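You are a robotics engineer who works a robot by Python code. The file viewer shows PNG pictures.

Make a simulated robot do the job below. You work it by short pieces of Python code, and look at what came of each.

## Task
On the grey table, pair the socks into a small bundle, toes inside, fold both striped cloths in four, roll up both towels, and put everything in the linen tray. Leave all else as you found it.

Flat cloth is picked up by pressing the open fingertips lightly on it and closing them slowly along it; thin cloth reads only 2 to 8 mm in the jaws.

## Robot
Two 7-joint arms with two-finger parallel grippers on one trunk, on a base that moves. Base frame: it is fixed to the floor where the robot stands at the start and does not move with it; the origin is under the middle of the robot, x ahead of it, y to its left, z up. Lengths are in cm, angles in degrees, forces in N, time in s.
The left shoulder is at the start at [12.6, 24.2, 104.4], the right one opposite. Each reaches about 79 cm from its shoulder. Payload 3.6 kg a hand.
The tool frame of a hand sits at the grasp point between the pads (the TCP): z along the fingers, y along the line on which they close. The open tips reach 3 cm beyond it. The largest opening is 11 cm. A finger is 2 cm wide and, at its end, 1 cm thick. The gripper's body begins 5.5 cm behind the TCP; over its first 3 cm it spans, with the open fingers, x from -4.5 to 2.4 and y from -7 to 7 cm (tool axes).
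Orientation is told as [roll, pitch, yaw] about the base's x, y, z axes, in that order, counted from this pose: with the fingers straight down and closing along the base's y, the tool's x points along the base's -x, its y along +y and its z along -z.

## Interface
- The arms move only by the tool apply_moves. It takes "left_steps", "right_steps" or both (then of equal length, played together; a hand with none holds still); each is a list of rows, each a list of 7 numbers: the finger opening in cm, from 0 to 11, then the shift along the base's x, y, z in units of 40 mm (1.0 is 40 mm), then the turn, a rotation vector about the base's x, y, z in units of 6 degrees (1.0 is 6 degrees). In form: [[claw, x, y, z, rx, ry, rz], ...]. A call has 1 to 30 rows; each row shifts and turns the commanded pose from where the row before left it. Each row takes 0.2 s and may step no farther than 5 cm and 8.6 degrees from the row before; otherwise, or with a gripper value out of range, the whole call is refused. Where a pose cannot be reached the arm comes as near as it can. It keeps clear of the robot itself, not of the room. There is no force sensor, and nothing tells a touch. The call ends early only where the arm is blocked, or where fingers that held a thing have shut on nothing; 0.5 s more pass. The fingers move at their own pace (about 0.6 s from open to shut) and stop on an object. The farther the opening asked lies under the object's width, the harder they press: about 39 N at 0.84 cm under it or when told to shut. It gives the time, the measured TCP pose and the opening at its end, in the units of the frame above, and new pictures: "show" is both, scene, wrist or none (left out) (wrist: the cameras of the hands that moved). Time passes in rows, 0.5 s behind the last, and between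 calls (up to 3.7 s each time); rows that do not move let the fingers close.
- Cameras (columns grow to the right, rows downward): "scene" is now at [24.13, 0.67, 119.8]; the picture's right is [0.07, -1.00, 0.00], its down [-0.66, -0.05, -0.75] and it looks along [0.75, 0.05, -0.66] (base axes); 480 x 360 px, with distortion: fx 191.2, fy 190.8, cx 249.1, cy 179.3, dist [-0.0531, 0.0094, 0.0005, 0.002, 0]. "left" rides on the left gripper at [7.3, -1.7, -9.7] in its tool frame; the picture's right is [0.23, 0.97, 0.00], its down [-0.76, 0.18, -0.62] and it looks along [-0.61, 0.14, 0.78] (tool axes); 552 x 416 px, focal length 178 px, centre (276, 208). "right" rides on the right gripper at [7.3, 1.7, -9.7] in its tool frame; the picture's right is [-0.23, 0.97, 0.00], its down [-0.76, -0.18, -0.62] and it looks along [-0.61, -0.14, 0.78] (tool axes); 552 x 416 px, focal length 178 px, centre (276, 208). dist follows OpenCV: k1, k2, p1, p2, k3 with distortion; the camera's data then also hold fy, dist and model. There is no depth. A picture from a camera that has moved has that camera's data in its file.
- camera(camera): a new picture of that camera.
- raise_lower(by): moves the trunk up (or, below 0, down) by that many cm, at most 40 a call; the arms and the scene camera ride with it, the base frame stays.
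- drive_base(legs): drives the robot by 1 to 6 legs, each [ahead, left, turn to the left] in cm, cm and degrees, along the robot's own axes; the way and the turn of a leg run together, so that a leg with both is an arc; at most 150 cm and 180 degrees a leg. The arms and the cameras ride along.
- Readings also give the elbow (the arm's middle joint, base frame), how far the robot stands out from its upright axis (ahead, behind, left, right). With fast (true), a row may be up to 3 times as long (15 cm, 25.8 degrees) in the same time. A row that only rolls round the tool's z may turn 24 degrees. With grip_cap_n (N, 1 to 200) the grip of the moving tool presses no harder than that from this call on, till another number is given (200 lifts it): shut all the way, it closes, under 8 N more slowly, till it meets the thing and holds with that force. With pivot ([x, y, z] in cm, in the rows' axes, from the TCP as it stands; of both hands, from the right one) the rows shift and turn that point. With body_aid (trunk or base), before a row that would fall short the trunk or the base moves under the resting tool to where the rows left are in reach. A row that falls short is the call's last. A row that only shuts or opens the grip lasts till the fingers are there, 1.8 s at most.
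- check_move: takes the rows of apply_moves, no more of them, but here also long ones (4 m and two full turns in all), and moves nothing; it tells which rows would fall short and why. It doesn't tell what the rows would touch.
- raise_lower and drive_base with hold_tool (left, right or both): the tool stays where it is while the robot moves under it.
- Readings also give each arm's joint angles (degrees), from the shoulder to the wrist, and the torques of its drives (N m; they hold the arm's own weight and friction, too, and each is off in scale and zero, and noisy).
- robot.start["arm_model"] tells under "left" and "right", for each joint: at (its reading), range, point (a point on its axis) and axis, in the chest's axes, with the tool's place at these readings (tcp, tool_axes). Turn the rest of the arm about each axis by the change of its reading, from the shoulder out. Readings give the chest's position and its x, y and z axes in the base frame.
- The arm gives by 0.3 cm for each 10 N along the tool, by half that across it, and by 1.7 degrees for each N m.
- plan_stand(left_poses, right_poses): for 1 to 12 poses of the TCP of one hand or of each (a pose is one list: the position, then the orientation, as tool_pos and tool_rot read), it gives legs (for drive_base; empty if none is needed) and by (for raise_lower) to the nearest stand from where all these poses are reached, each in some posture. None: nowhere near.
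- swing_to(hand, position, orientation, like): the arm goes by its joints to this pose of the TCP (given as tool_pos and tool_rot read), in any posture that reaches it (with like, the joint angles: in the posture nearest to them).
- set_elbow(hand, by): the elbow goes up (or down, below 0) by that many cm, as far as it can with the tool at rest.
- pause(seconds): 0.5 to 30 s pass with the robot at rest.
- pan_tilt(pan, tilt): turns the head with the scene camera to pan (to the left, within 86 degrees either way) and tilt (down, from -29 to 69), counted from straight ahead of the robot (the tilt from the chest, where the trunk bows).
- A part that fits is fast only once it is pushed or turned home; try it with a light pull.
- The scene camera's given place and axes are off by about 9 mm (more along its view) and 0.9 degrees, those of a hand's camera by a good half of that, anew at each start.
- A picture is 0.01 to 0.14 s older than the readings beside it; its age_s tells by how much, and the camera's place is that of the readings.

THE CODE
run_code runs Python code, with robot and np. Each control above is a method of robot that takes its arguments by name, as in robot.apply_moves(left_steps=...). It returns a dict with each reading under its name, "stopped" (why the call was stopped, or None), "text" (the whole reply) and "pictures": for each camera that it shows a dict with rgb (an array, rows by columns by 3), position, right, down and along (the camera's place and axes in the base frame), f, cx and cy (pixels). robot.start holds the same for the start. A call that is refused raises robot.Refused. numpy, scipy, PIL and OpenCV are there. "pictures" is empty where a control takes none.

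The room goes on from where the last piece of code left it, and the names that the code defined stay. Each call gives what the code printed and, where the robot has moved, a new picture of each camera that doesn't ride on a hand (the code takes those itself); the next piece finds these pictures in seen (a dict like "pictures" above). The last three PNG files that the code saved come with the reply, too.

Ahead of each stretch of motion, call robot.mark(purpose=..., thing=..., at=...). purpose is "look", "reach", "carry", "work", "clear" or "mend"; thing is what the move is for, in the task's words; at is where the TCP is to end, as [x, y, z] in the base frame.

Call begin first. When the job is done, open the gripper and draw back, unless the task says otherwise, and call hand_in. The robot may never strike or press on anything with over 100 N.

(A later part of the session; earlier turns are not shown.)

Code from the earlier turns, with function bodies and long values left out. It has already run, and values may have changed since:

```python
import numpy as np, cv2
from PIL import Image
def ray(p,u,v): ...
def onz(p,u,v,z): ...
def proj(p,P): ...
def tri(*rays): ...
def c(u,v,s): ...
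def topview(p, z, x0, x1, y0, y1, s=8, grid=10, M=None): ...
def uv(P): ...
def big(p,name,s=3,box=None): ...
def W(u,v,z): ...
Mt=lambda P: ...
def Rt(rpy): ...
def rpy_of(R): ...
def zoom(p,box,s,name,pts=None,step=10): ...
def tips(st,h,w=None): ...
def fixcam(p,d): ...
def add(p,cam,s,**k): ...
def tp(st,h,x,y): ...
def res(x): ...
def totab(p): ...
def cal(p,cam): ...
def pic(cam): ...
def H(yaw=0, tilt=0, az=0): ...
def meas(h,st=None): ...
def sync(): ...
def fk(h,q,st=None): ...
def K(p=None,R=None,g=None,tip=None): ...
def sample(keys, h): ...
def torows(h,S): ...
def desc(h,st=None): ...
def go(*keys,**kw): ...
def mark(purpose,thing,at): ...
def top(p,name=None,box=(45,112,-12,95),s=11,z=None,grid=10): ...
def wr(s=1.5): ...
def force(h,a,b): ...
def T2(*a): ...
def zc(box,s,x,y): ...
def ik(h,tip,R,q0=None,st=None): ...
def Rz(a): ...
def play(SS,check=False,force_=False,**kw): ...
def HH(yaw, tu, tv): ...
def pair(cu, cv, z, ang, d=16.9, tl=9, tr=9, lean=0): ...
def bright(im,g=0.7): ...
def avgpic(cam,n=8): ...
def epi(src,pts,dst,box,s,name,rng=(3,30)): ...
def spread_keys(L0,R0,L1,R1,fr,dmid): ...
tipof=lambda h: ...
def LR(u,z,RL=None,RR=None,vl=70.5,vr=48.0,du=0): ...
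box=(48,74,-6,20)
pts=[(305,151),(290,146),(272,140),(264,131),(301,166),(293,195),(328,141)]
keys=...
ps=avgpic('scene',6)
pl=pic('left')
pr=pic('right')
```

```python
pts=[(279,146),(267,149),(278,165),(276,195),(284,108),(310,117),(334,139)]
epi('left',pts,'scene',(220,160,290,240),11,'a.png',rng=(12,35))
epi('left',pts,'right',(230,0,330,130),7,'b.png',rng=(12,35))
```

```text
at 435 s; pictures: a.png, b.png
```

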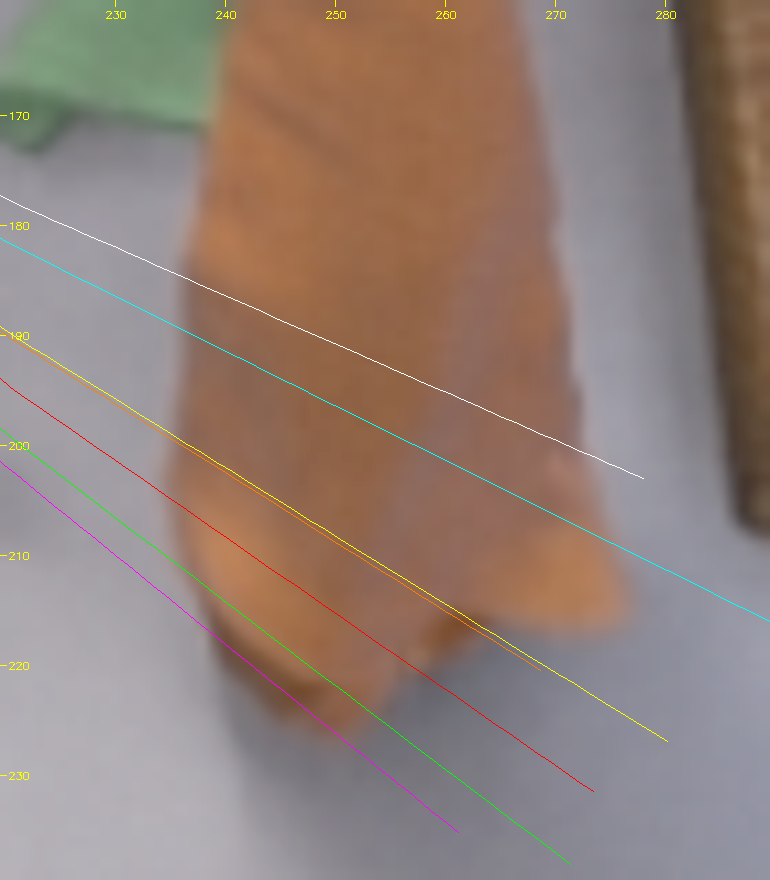

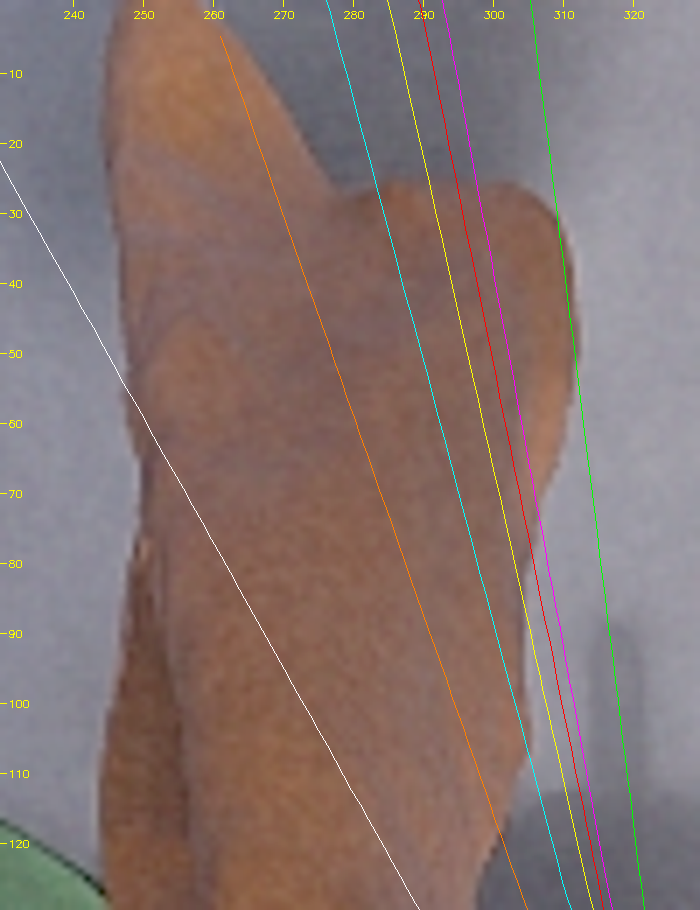

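```python
for n,a in [('F',(('left',279,146),('right',305,76))),('F',(('left',279,146),('scene',235.5,205))),('bulge',(('left',267,149),('right',311.5,48))),('bulge',(('left',267,149),('scene',236,211))),('up',(('left',278,165),('right',304,84))),('up',(('left',278,165),('scene',235.5,199))),('up2',(('left',276,195),('right',304,103))),('up2',(('left',276,195),('scene',236,189))),('pleat',(('left',284,108),('scene',239,217.5))),('pleat',(('left',284,108),('scene',250,226))),('D',(('left',334,139),('scene',272,201))),('D',(('left',334,139),('right',250,59)))]:
    print(n,T2(*a))
```

```text
F (array([68.4, 43.9, 92.2]), [0.0, 0.0])
F (array([68.3, 43.7, 92.1]), [0.02, 0.02])
bulge (array([65.7, 42.2, 91.8]), [0.01, 0.01])
bulge (array([66.5, 43.5, 92.4]), [0.01, 0.01])
up (array([68.6, 43.7, 94.6]), [0.0, 0.0])
up (array([68.6, 43.6, 94.5]), [0.02, 0.02])
up2 (array([69.2, 44.2, 98.4]), [0.01, 0.01])
up2 (array([68.8, 43.3, 98.3]), [0.04, 0.04])
pleat (array([67.7, 43. , 86.6]), [0.02, 0.02])
pleat (array([66.2, 40.1, 84.4]), [0.02, 0.02])
D (array([72.9, 33.8, 86.4]), [0.08, 0.08])
D (array([73.6, 36.8, 88. ]), [0.01, 0.01])
at 435 s; pictures: none, as the robot has not moved
```

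```python
T=np.array([67.3,42.5,92.6]);Rl=H(-124,48,-124)
mark('reach','orange towel',T)
go((4,K(tip=T-4.2*Rl[:,2],g=2.7),None),(4,K(tip=T),None),(3,K(g=0),None),(1,K(),None))
ps=avgpic('scene',4);pl=pic('left');pr=pic('right')
Image.fromarray(np.hstack([bright(zoom(pr,(230,0,350,160),6,None)),bright(zoom(pl,(200,70,340,230),6,None))])).save('a.png')
```

```text
l tip [67.27 42.43 92.6 ] z[-0.42 -0.62 -0.67] y[ 0.83 -0.56  0.  ] w 0.26 q [86, 36, -94, 100, 144, -71, -56] err [-0.03 -0.07 -0.01]
at 439 s; pictures: scene, a.png
```

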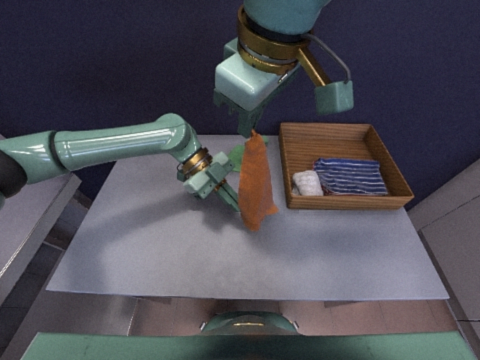

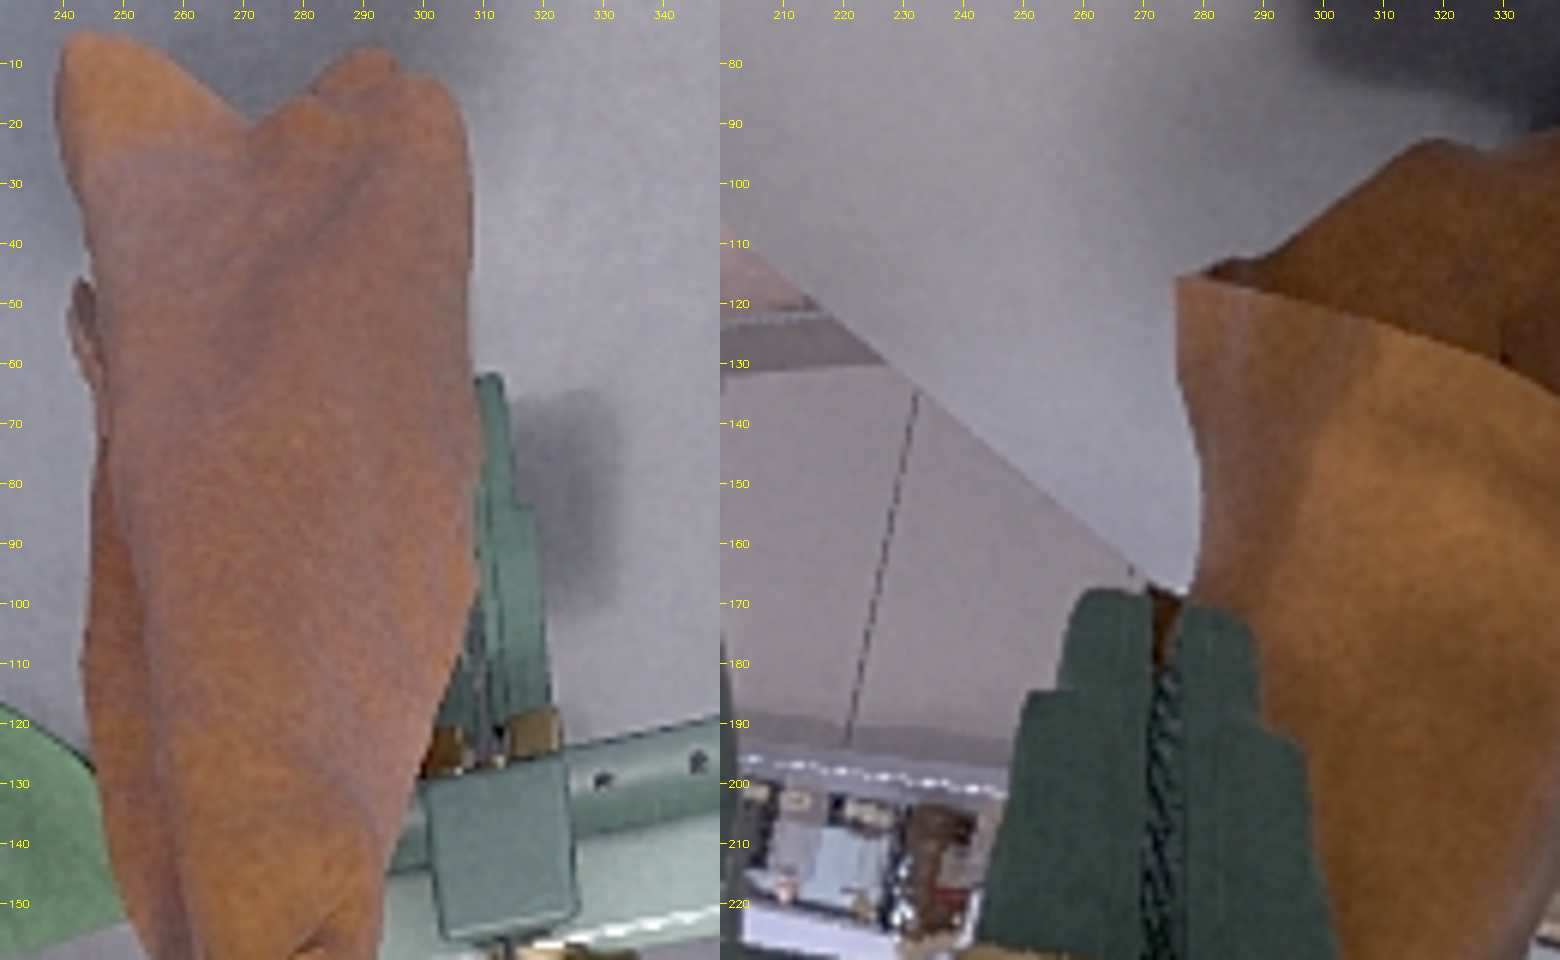

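```python
L1=np.array([77,55.9,108.5]);R1=np.array([77,34.1,108.5])
ks=spread_keys(tipof('left'),tipof('right'),L1,R1,(1/3,2/3),20)
RLs=[H(-113,36,-110),H(-101,22,-70),HH(-90,16,-4)];RRs=[H(7,18,32),H(-42,18,29),HH(-90,16,8)]
keys=[(6,K(tip=ks[0][0]+[0,0,1.5],R=RLs[0]),K(tip=ks[0][1]+[0,0,1.5],R=RRs[0])),(6,K(tip=ks[1][0]+[0,0,1.5],R=RLs[1]),K(tip=ks[1][1]+[0,0,1.5],R=RRs[1])),(7,K(tip=L1,R=RLs[2]),K(tip=R1,R=RRs[2]))]
def dists(keys):
    SL=sample(keys,'left');SR=sample(keys,'right')
    print(np.linalg.norm((SL[0]+3*SL[1][:,:,2])-(SR[0]+3*SR[1][:,:,2]),axis=1).round(1))
dists(keys)
mark('work','orange towel',R1)
go(*keys);ST=robot.pause(seconds=0.6)
ps=avgpic('scene',3);big(ps,'s.png',3);wr(1.7)
```

```text
[20.9 20.6 20.4 20.2 20.1 20.  19.8 19.7 19.6 19.7 19.8 20.  20.1 20.3
 20.5 20.8 21.2 21.5 21.8]
l tip [ 77.    55.87 108.46] z[ 0.27 -0.06 -0.96] y[0.96 0.01 0.27] w 0.23 q [131, 41, -108, 115, 126, -89, 7] err [ 0.02 -0.04 -0.04]
r tip [ 76.87  34.07 108.51] z[ 0.27  0.14 -0.95] y[ 0.96 -0.02  0.27] w 0.29 q [125, 30, -101, 110, -108, 88, -36] err [-0.13 -0.03  0.01]
at 445 s; pictures: scene, s.png, w.png
```

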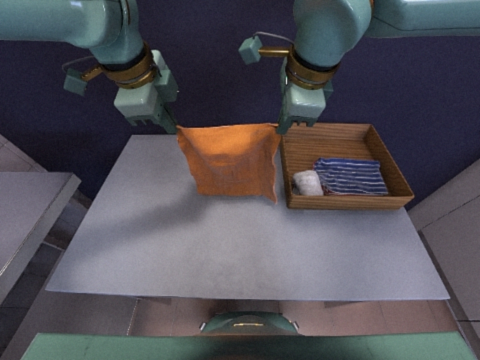

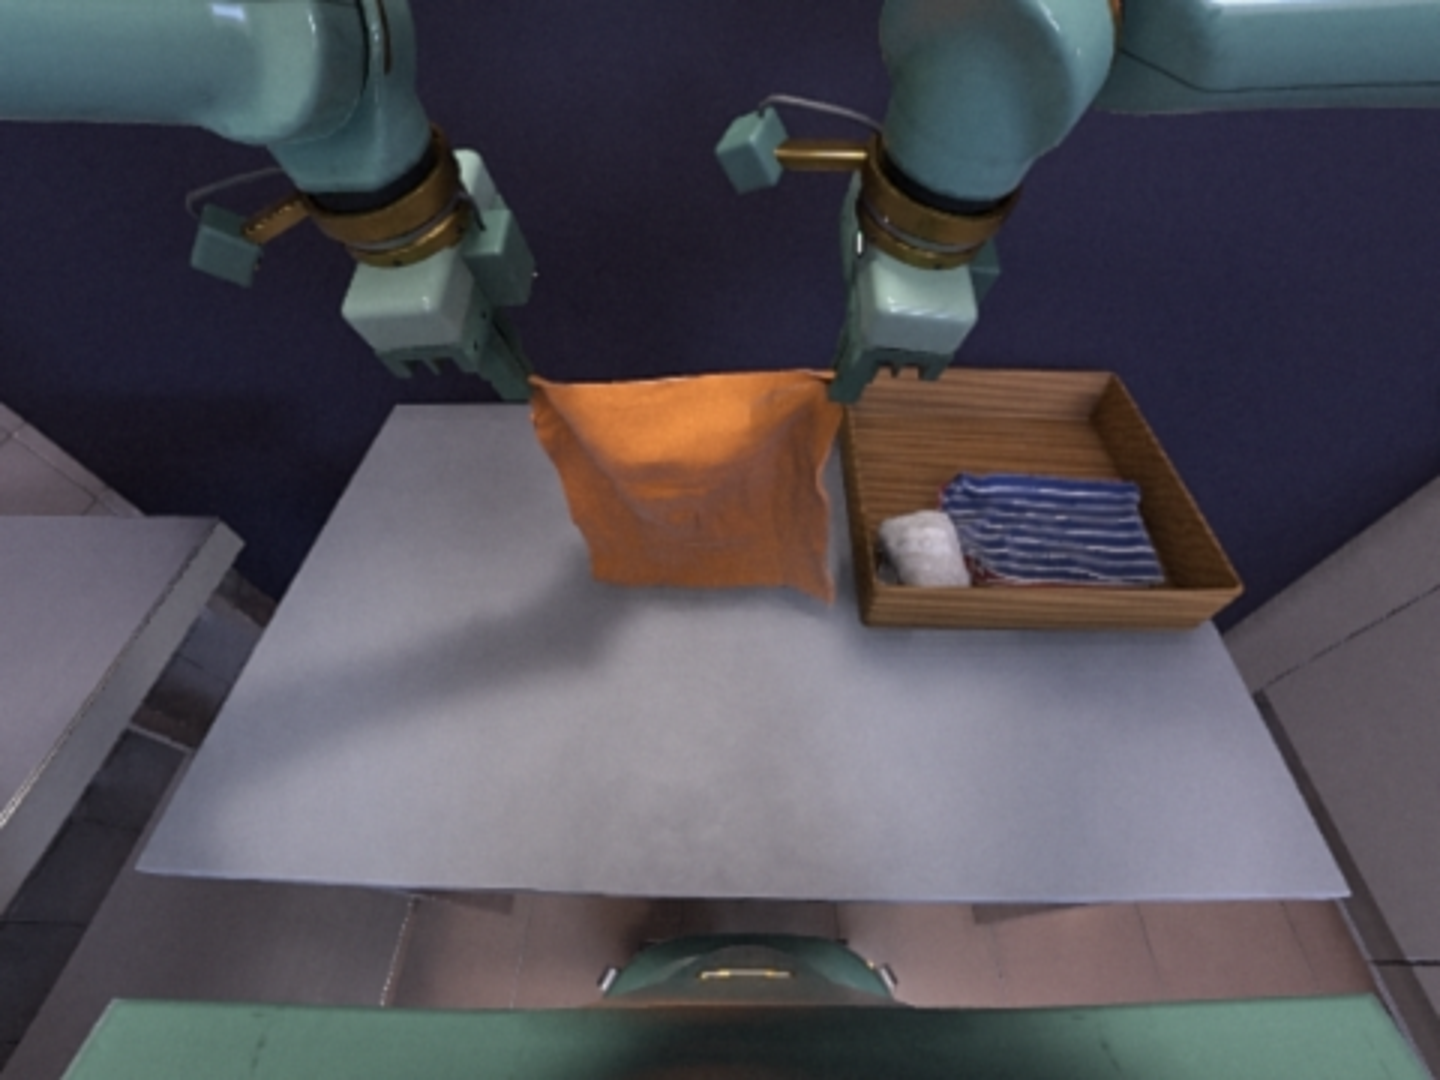

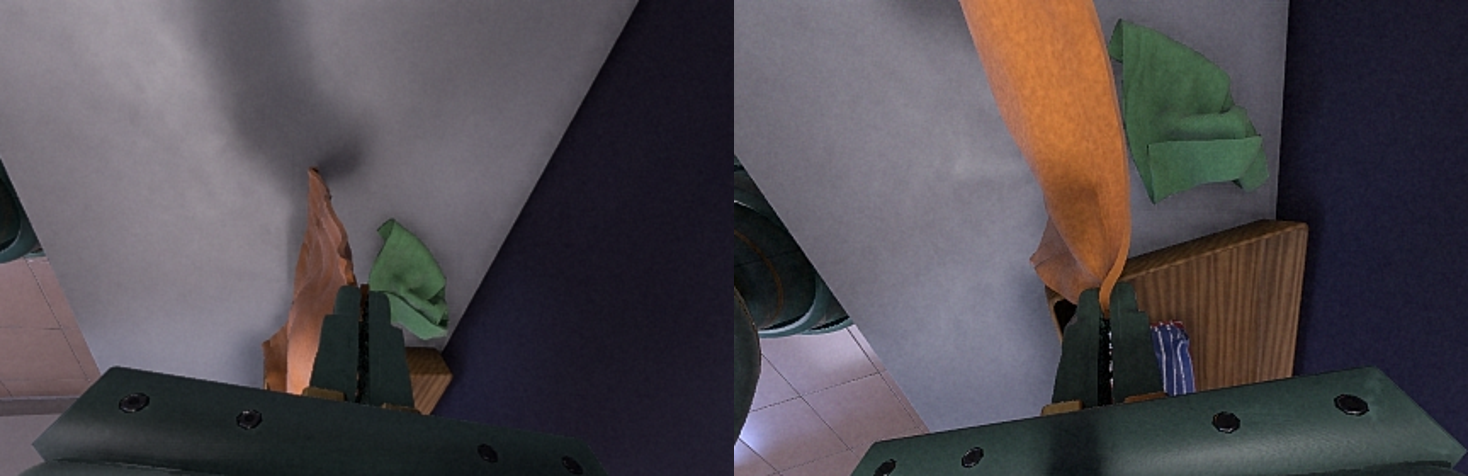

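```python
kw=dict(vl=56.4,vr=34.0)
keys=[(3,*LR(79.5,105.5,HH(-90,18,-1),HH(-90,18,5),**kw)),(4,*LR(74,101,HH(-90,20,2),HH(-90,20,3),**kw)),(5,*LR(64.5,92.5,HH(-90,16,5),HH(-90,16,0),**kw)),(6,*LR(56,85.5,HH(-90,10,5),HH(-90,10,0),**kw))]
go(*keys,check=True)
mark('work','orange towel',(56,34,85.5))
go(*keys)
ps=avgpic('scene',6);pl=avgpic('left',2);pr=avgpic('right',2);big(ps,'s.png',3);wr(1.7)
box=(48,88,25,65)
Image.fromarray(np.hstack([bright(top(p,None,box,s=12,z=80.5,grid=5)) for p in (ps,pl,pr)])).save('a.png')
```

```text
rows 18 max step 2.7 cm 1.2 deg left hand would fall short: row 14, 15, 16, 17 (row 14: joint 4 at its end (1 is at the shoulder); short by 1.2 cm and 0.0 degrees; the last pose is in reach with the trunk moved by 5.0 cm; with body_aid the robot looks for a place from which the rows are in reach)
right hand would fall short: row 18 (row 18: the arm would meet the robot's body; short by 1.0 cm and 1.0 degrees; the last pose is in reach with the trunk moved by 5.0 cm; with body_aid the robot looks for a place from which the rows are in reach)
Traceback (most recent call last):
  File "code133", line 6, in <module>
    go(*keys)
    ~~^^^^^^^
  File "code11", line 95, in go
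    def go(*keys,**kw): return play({h:sample(keys,h) for h in('left','right')},**kw)
                               ~~~~^^^^^^^^^^^^^^^^^^^^^^^^^^^^^^^^^^^^^^^^^^^^^^^^^^
  File "code39", line 9, in play
    if 'every row is in reach' not in t: raise RuntimeError(t)
                                         ^^^^^^^^^^^^^^^^^^^^^
RuntimeError: left hand would fall short: row 14, 15, 16, 17 (row 14: joint 4 at its end (1 is at the shoulder); short by 1.2 cm and 0.0 degrees; the last pose is in reach with the trunk moved by 5.0 cm; with body_aid the robot looks for a place from which the rows are in reach)
right hand would fall short: row 18 (row 18: the arm would meet the robot's body; short by 1.0 cm and 1.0 degrees; the last pose is in reach with the trunk moved by 5.0 cm; with body_aid the robot looks for a place from which the rows are in reach)
at 445 s; pictures: scene
```

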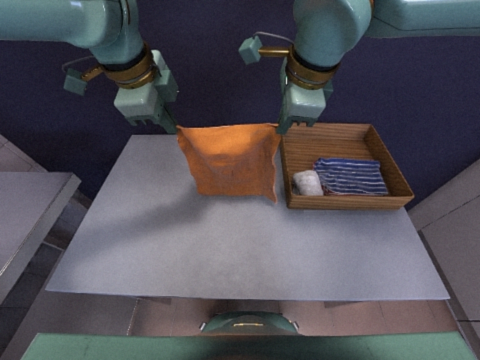

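```python
def reach(Lk,Rk,n=10):
    keys=[(n,Lk,Rk)]
    SS={h:sample(keys,h) for h in('left','right')}
    t=robot.check_move(**{h+'_steps':torows(h,S) for h,S in SS.items() if S is not None})['text']
    return 'ok' if 'every row is in reach' in t else t[:150].replace('\n',' ')
for tu in (35,25,15,-35,-45,-50):
    for u in ((60,63,66) if tu>0 else (70,73,76)):
        print(tu,u,reach(*pair(u,45,81.5,90,d=17,lean=tu)))
```

```text
35 60 left hand would fall short: row 6, 7, 8, 9, 10 (row 6: joint 4 at its end (1 is at the shoulder); short by 3.0 cm and 2.0 degrees; the last pose is in
35 63 right hand would fall short: row 8, 9, 10 (row 8: joint 5 at its end (1 is at the shoulder); short by 1.1 cm and 1.0 degrees; the last pose is in reac
35 66 right hand would fall short: row 9, 10 (row 9: joint 3, 5 at its end (1 is at the shoulder); short by 2.7 cm and 2.0 degrees; another posture of the a
25 60 left hand would fall short: row 7, 8, 9 (row 7: joint 4 at its end (1 is at the shoulder); short by 1.8 cm and 1.0 degrees; another posture of the arm
25 63 right hand would fall short: row 10 (row 10: joint 3, 5 at its end (1 is at the shoulder); short by 0.9 cm and 1.0 degrees; another posture of the arm
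25 66 ok
15 60 ok
15 63 ok
15 66 ok
-35 70 ok
-35 73 ok
-35 76 ok
-45 70 ok
-45 73 ok
-45 76 right hand would fall short: row 10 (row 10: the arm is stretched; short by 0.9 cm and 3.0 degrees; the last pose is in reach with the trunk moved by 
-50 70 ok
-50 73 ok
-50 76 left hand would fall short: row 10 (row 10: joint 5 at its end (1 is at the shoulder); short by 1.0 cm and 3.0 degrees; the last pose is in reach with
at 445 s; pictures: scene
```

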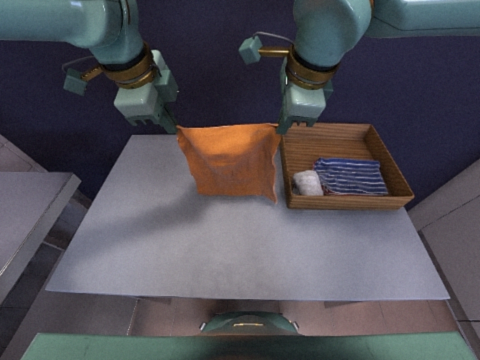

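```python
keys=[(4,*LR(82.5,105.8,HH(-90,18,-1),HH(-90,18,5),**kw)),(4,*LR(77.5,101,HH(-90,18,2),HH(-90,18,3),**kw)),(5,*LR(68,92.5,HH(-90,12,4),HH(-90,12,0),**kw)),(6,*LR(59.3,85.7,HH(-90,3,5),HH(-90,3,0),**kw))]
mark('work','orange towel',(59.3,34,85.7))
go(*keys)
ps=avgpic('scene',6);pl=avgpic('left',2);pr=avgpic('right',2);big(ps,'s.png',3);wr(1.7)
box=(50,90,25,65)
Image.fromarray(np.hstack([bright(top(p,None,box,s=12,z=80.5,grid=5)) for p in (ps,pl,pr)])).save('a.png')
```

```text
l tip [59.29 56.36 85.72] z[ 0.05  0.09 -0.99] y[ 1.   -0.    0.05] w 0.23 q [107, 32, -126, 139, 93, -82, 42] err [ 0.   -0.04  0.02]
r tip [59.23 34.03 85.71] z[ 0.05  0.   -1.  ] y[1.   0.   0.05] w 0.29 q [101, 19, -117, 131, -132, 83, 2] err [-0.06  0.03  0.01]
at 450 s; pictures: scene, s.png, w.png, a.png
```

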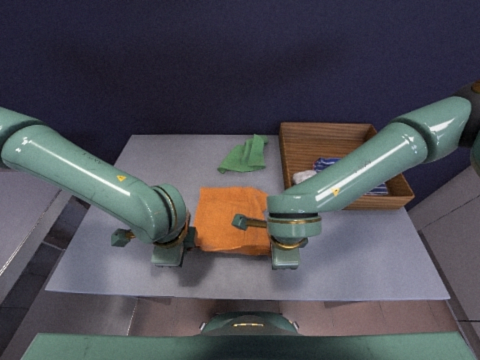

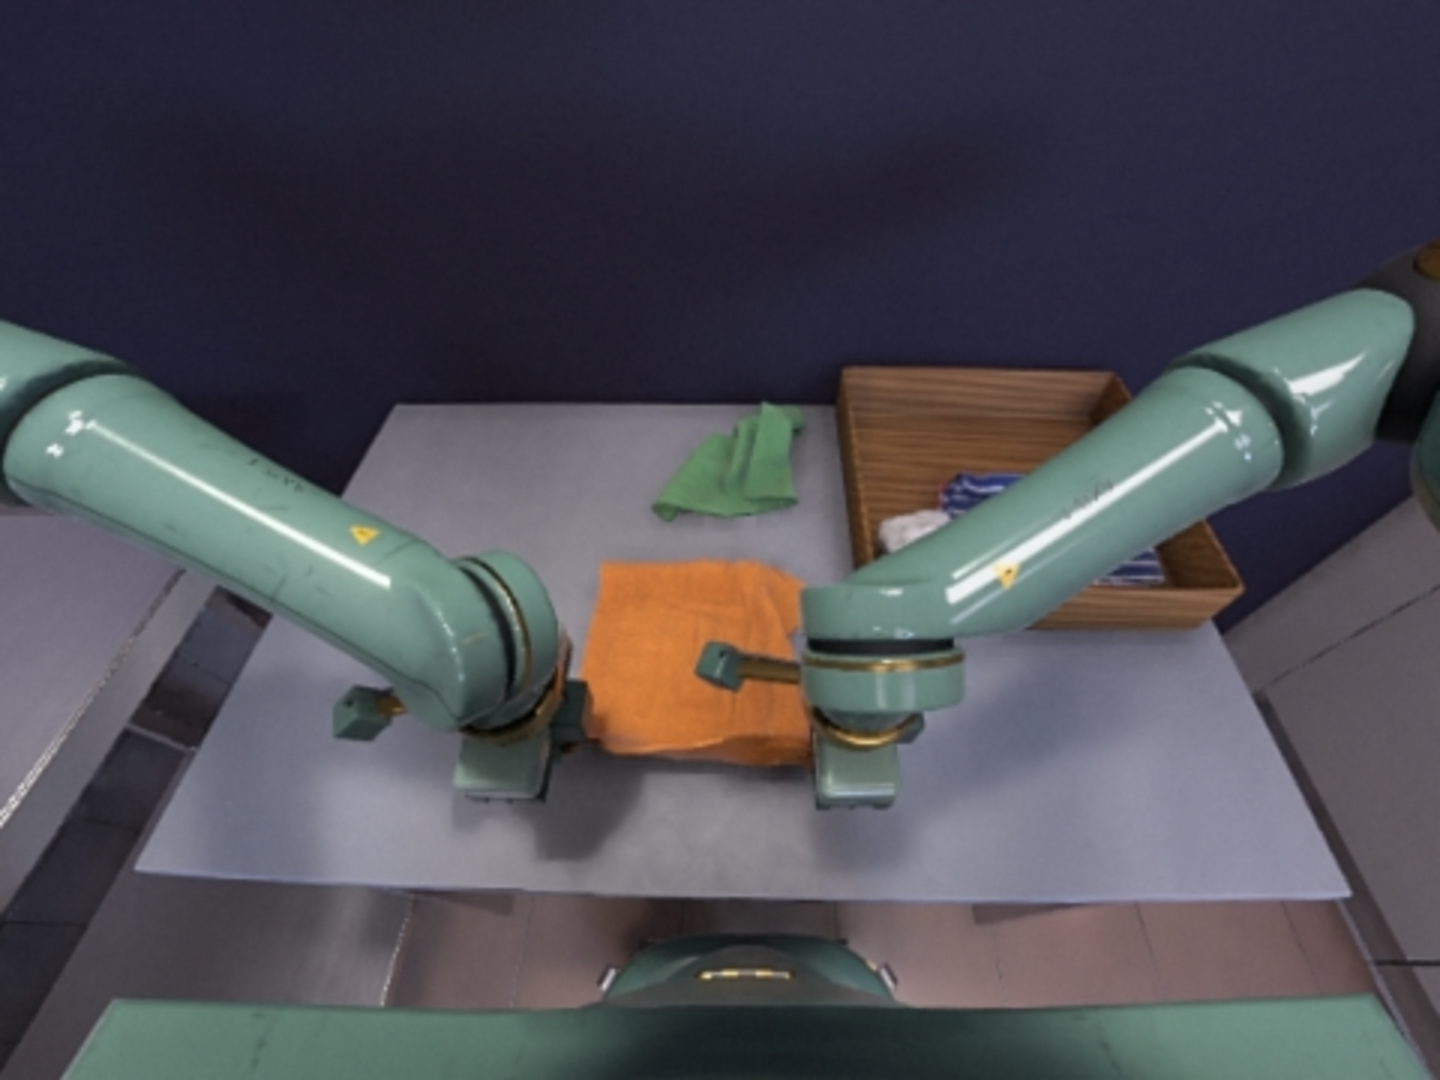

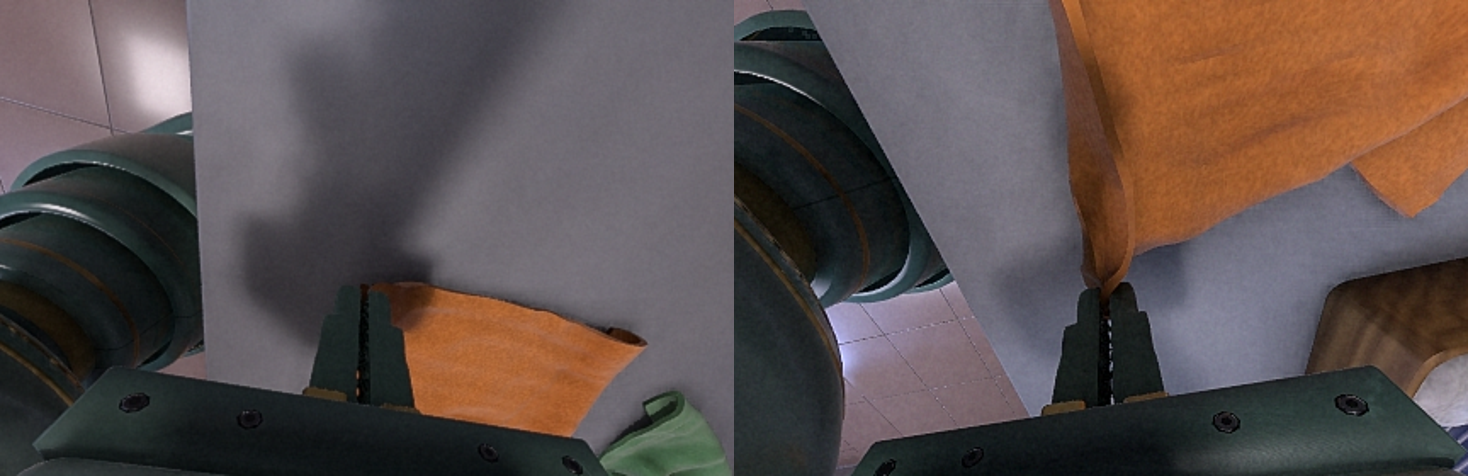

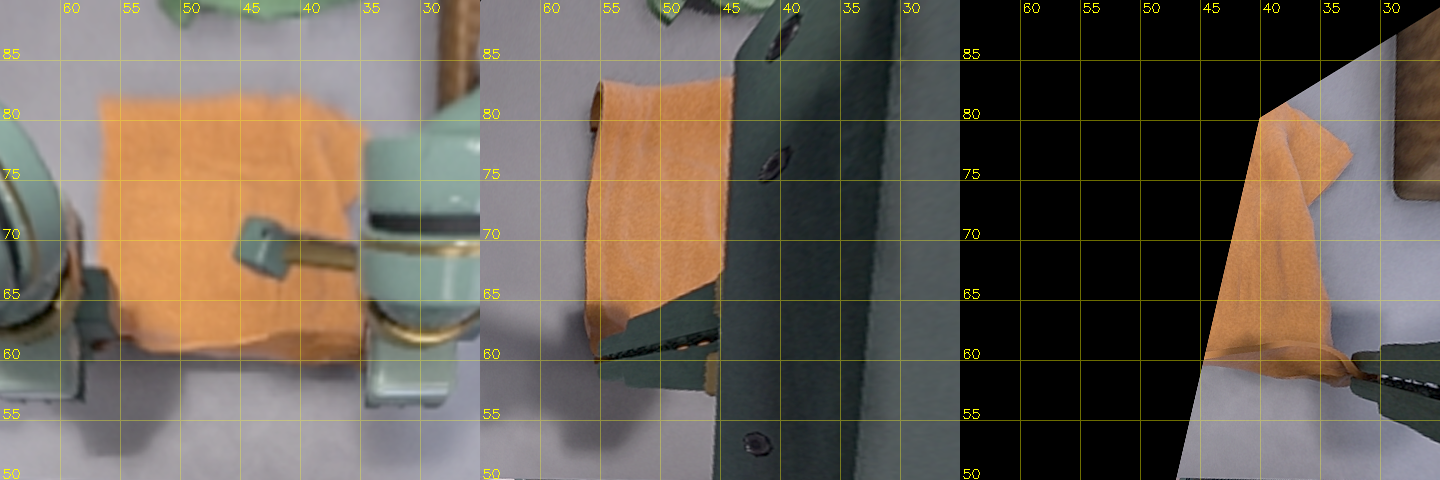

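```python
Image.fromarray(bright(zoom(pl,(340,150,460,260),10,None))).save('a.png')
Image.fromarray(bright(zoom(pr,(280,0,552,200),5,None))).save('b.png')
ps=avgpic('scene',12)
Image.fromarray(bright(zoom(ps,(180,175,290,265),11,None))).save('c.png')
```

```text
at 450 s; pictures: a.png, b.png, c.png
```

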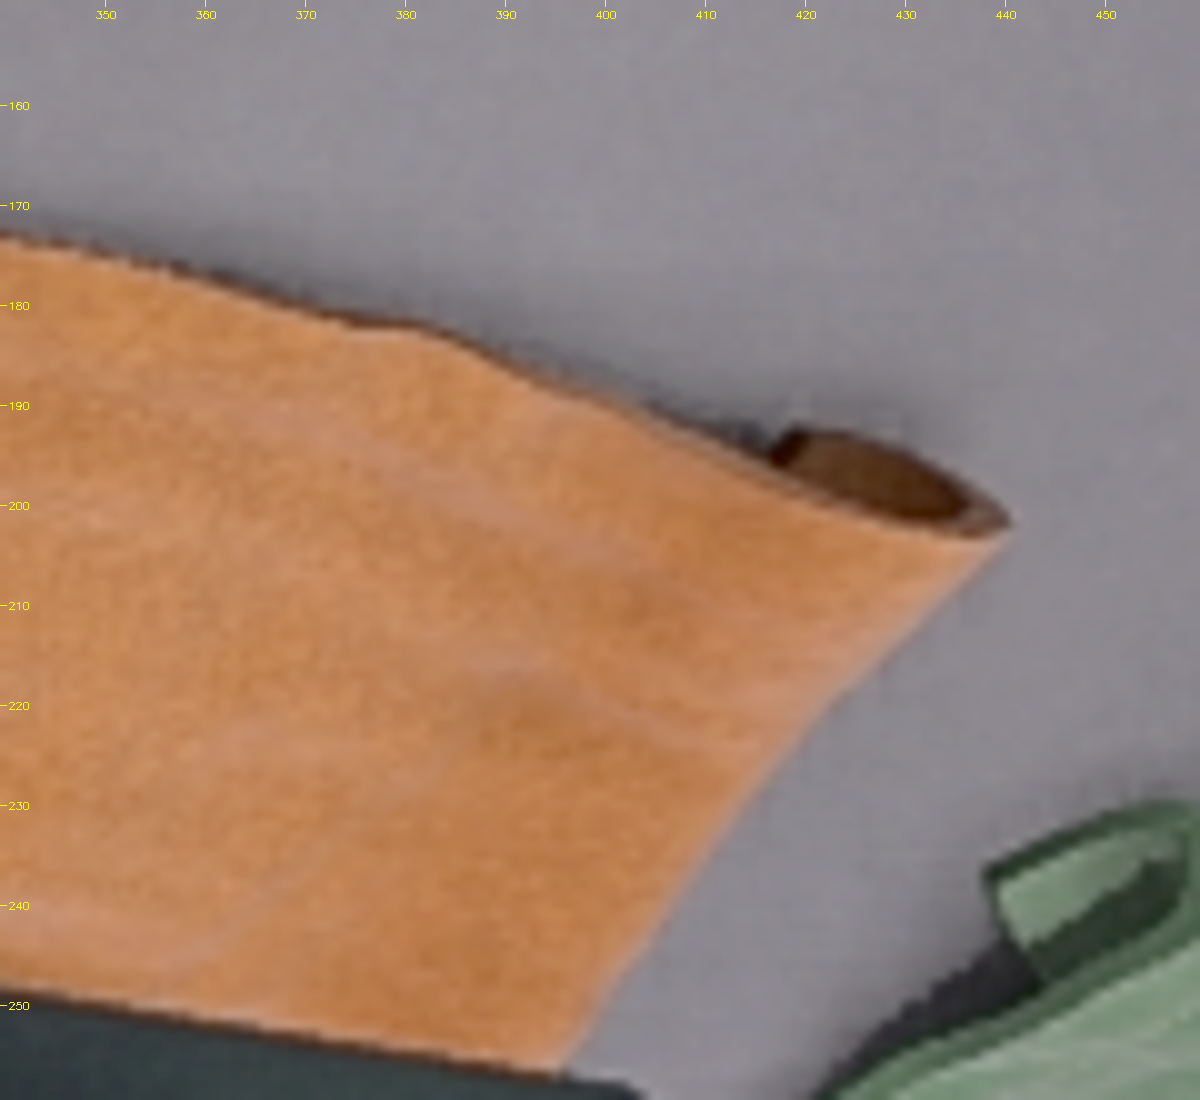

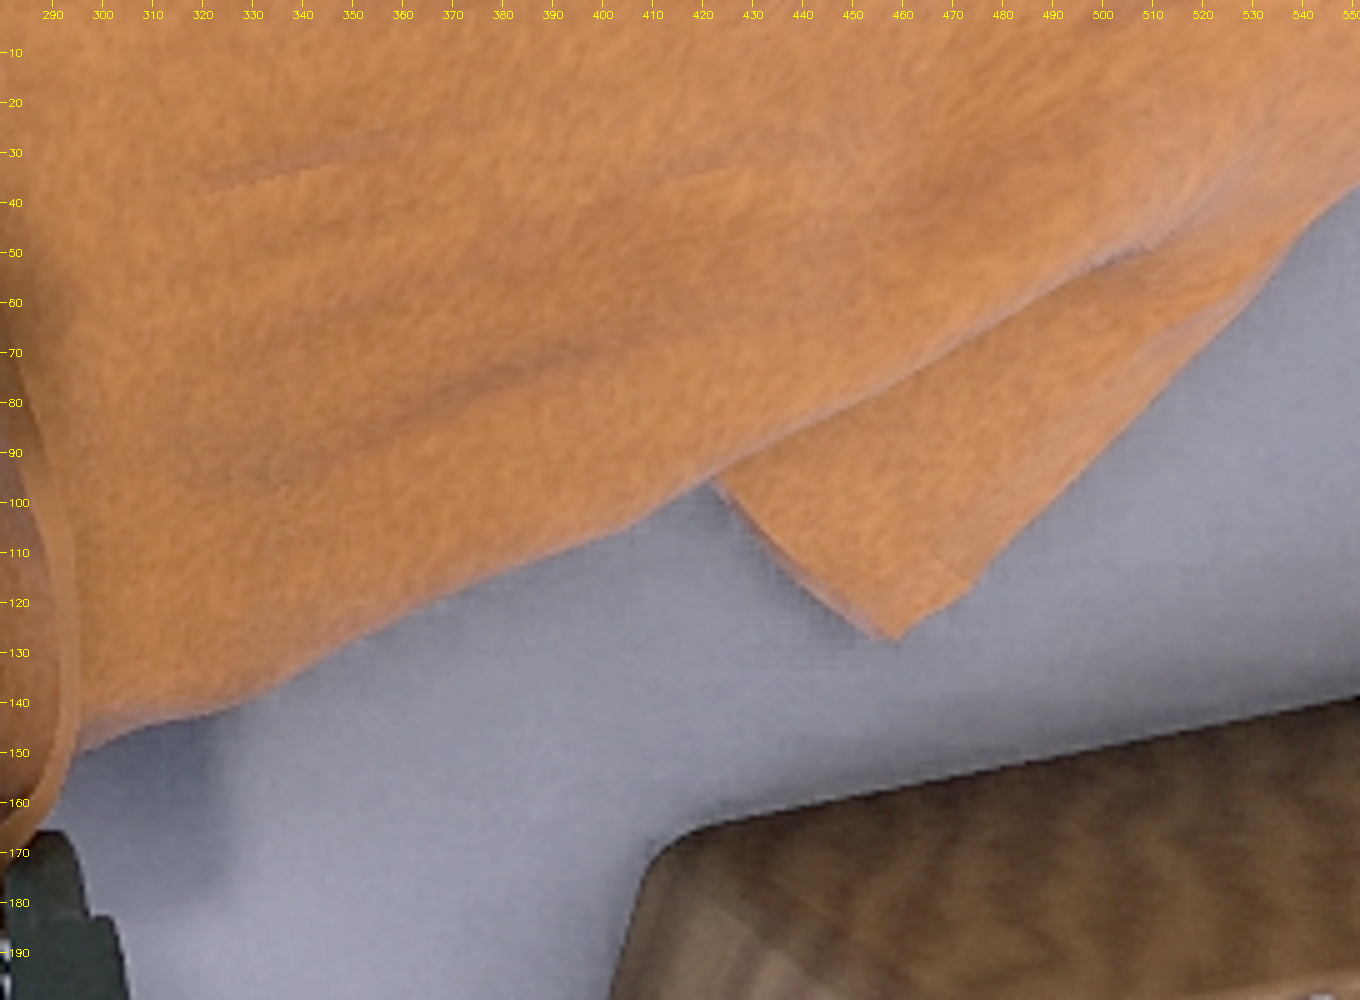

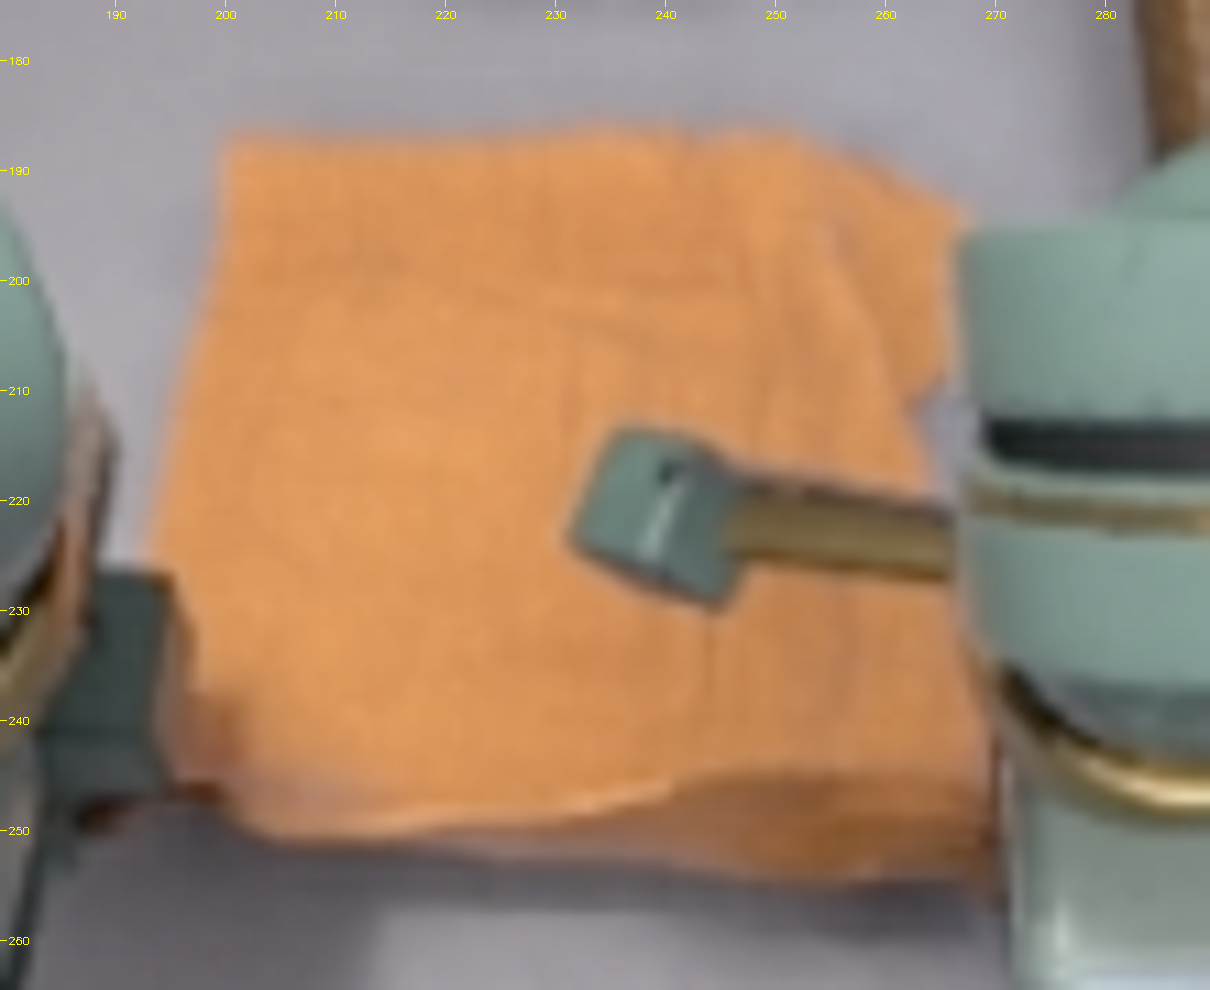

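```python
kw=dict(vl=56.6,vr=33.8)
keys=[(6,*LR(60,100,HH(-90,-6,3),HH(-90,-4,2),**kw)),(6,*LR(58.5,113.5,HH(-90,-6,0),HH(-90,-4,4),**kw))]
go(*keys,check=True)
mark('mend','orange towel',(58.5,33.8,113.5))
go(*keys);ST=robot.pause(seconds=0.5)
ps=avgpic('scene',2);big(ps,'s.png',3);wr(1.7)
```

```text
rows 12 max step 2.7 cm 1.5 deg left hand would fall short: row 12 (row 12: joint 5 at its end (1 is at the shoulder); short by 1.0 cm and 0.0 degrees; another posture of the arm reaches the last pose; with body_aid the robot looks for a place from which the rows are in reach)
Traceback (most recent call last):
  File "code137", line 6, in <module>
    go(*keys);ST=robot.pause(seconds=0.5)
    ~~^^^^^^^
  File "code11", line 95, in go
    def go(*keys,**kw): return play({h:sample(keys,h) for h in('left','right')},**kw)
                               ~~~~^^^^^^^^^^^^^^^^^^^^^^^^^^^^^^^^^^^^^^^^^^^^^^^^^^
  File "code39", line 9, in play
    if 'every row is in reach' not in t: raise RuntimeError(t)
                                         ^^^^^^^^^^^^^^^^^^^^^
RuntimeError: left hand would fall short: row 12 (row 12: joint 5 at its end (1 is at the shoulder); short by 1.0 cm and 0.0 degrees; another posture of the arm reaches the last pose; with body_aid the robot looks for a place from which the rows are in reach)
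at 450 s; pictures: scene
```

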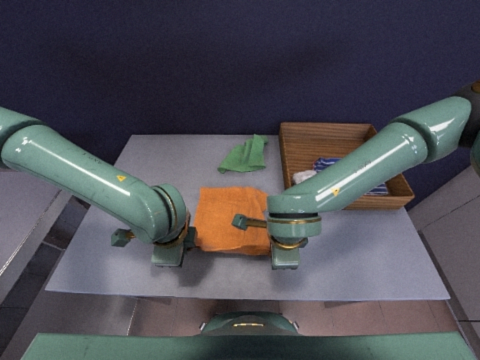

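```python
for tu,tv,u in [(6,0,60),(8,-4,60),(4,4,60),(10,0,61)]:
    keys=[(6,*LR(61,100,HH(-90,0,3),HH(-90,-2,2),**kw)),(6,*LR(u,113.5,HH(-90,tu,tv),HH(-90,0,4),**kw))]
    try:
        mark('mend','orange towel',(u,33.8,113.5))
        go(*keys);break
    except RuntimeError as e: print(tu,tv,u,str(e)[:150])
ST=robot.pause(seconds=0.5)
ps=avgpic('scene',2);big(ps,'s.png',3);wr(1.7)
```

```text
l tip [ 59.93  56.58 113.48] z[ 0.1 -0.  -1. ] y[ 1.  -0.   0.1] w 0.23 q [151, 45, -106, 135, 156, -98, 22] err [-0.05 -0.02 -0.01]
r tip [ 59.87  33.85 113.58] z[-0.01  0.07 -1.  ] y[ 1.    0.   -0.01] w 0.29 q [130, 30, -86, 124, -89, 104, -27] err [-0.11  0.06  0.08]
at 454 s; pictures: scene, s.png, w.png
```

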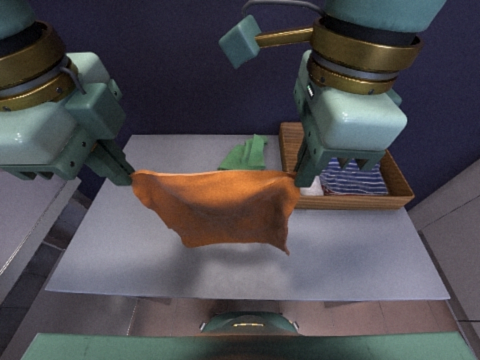

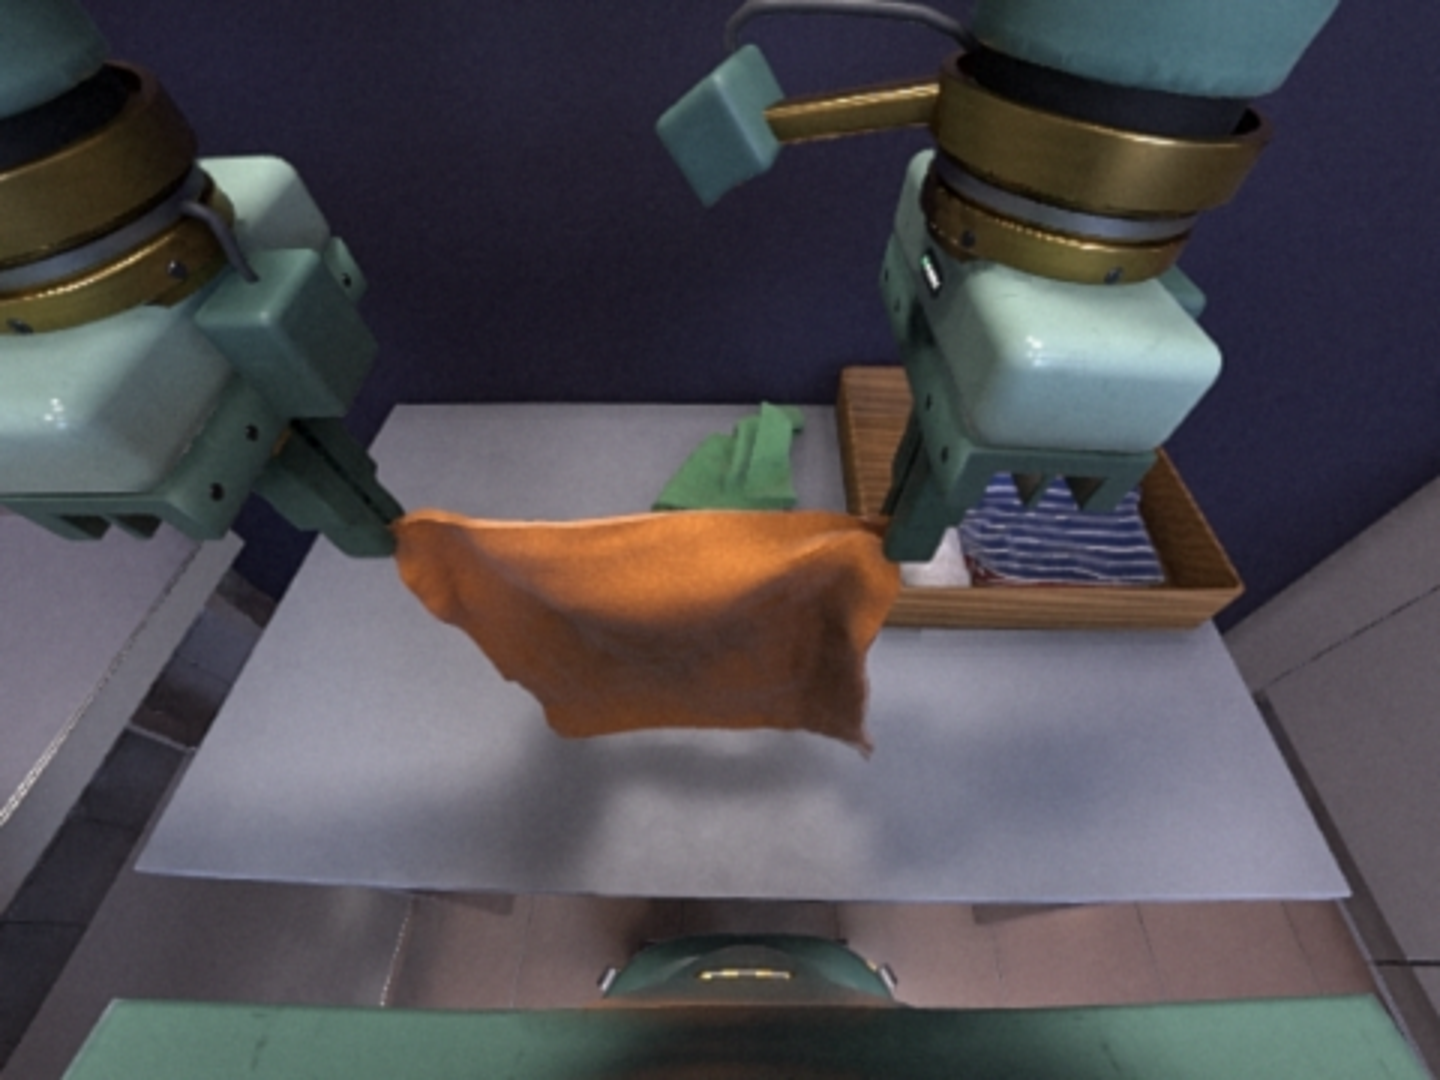

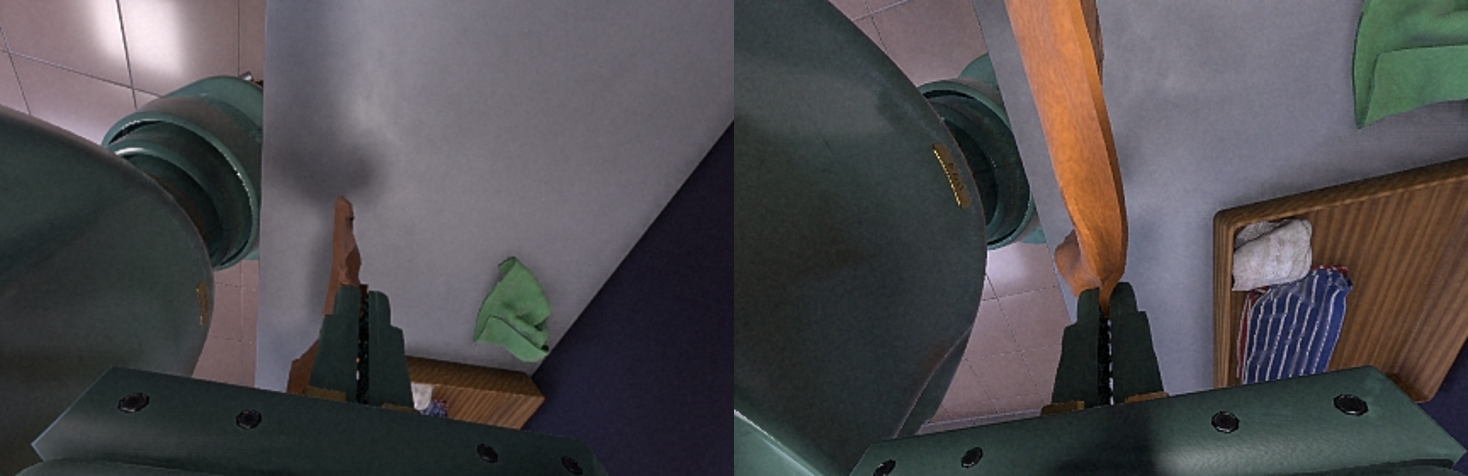

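```python
pic('left');print(T2(('scene',187,246),('left',262,116)))
keys=[(3,*LR(62,109,HH(-90,9,1),HH(-90,4,4),**kw)),(4,*LR(68,103,HH(-90,12,2),HH(-90,10,2),**kw)),(5,*LR(77,94.5,HH(-90,10,3),HH(-90,10,0),**kw)),(6,*LR(86,86,HH(-90,2,3),HH(-90,2,0),**kw))]
mark('work','orange towel',(86,33.8,86))
go(*keys)
ps=avgpic('scene',6);pl=avgpic('left',2);pr=avgpic('right',2);big(ps,'s.png',6,box=(150,120,330,270));wr(1.7)
box=(50,90,25,65)
Image.fromarray(np.hstack([bright(top(p,None,box,s=12,z=80.5,grid=5)) for p in (ps,pl,pr)])).save('a.png')
```

```text
(array([60.2, 55.4, 86.5]), [0.2, 0.2])
l tip [86.01 56.51 85.95] z[ 0.03  0.05 -1.  ] y[ 1.   -0.01  0.03] w 0.23 q [99, 23, -112, 75, 117, -83, -15] err [ 0.01 -0.08 -0.05]
r tip [85.93 33.86 85.99] z[ 0.03 -0.   -1.  ] y[1.   0.01 0.03] w 0.29 q [98, 11, -112, 68, -106, 81, -58] err [-0.06  0.06 -0.01]
at 460 s; pictures: scene, s.png, w.png, a.png
```

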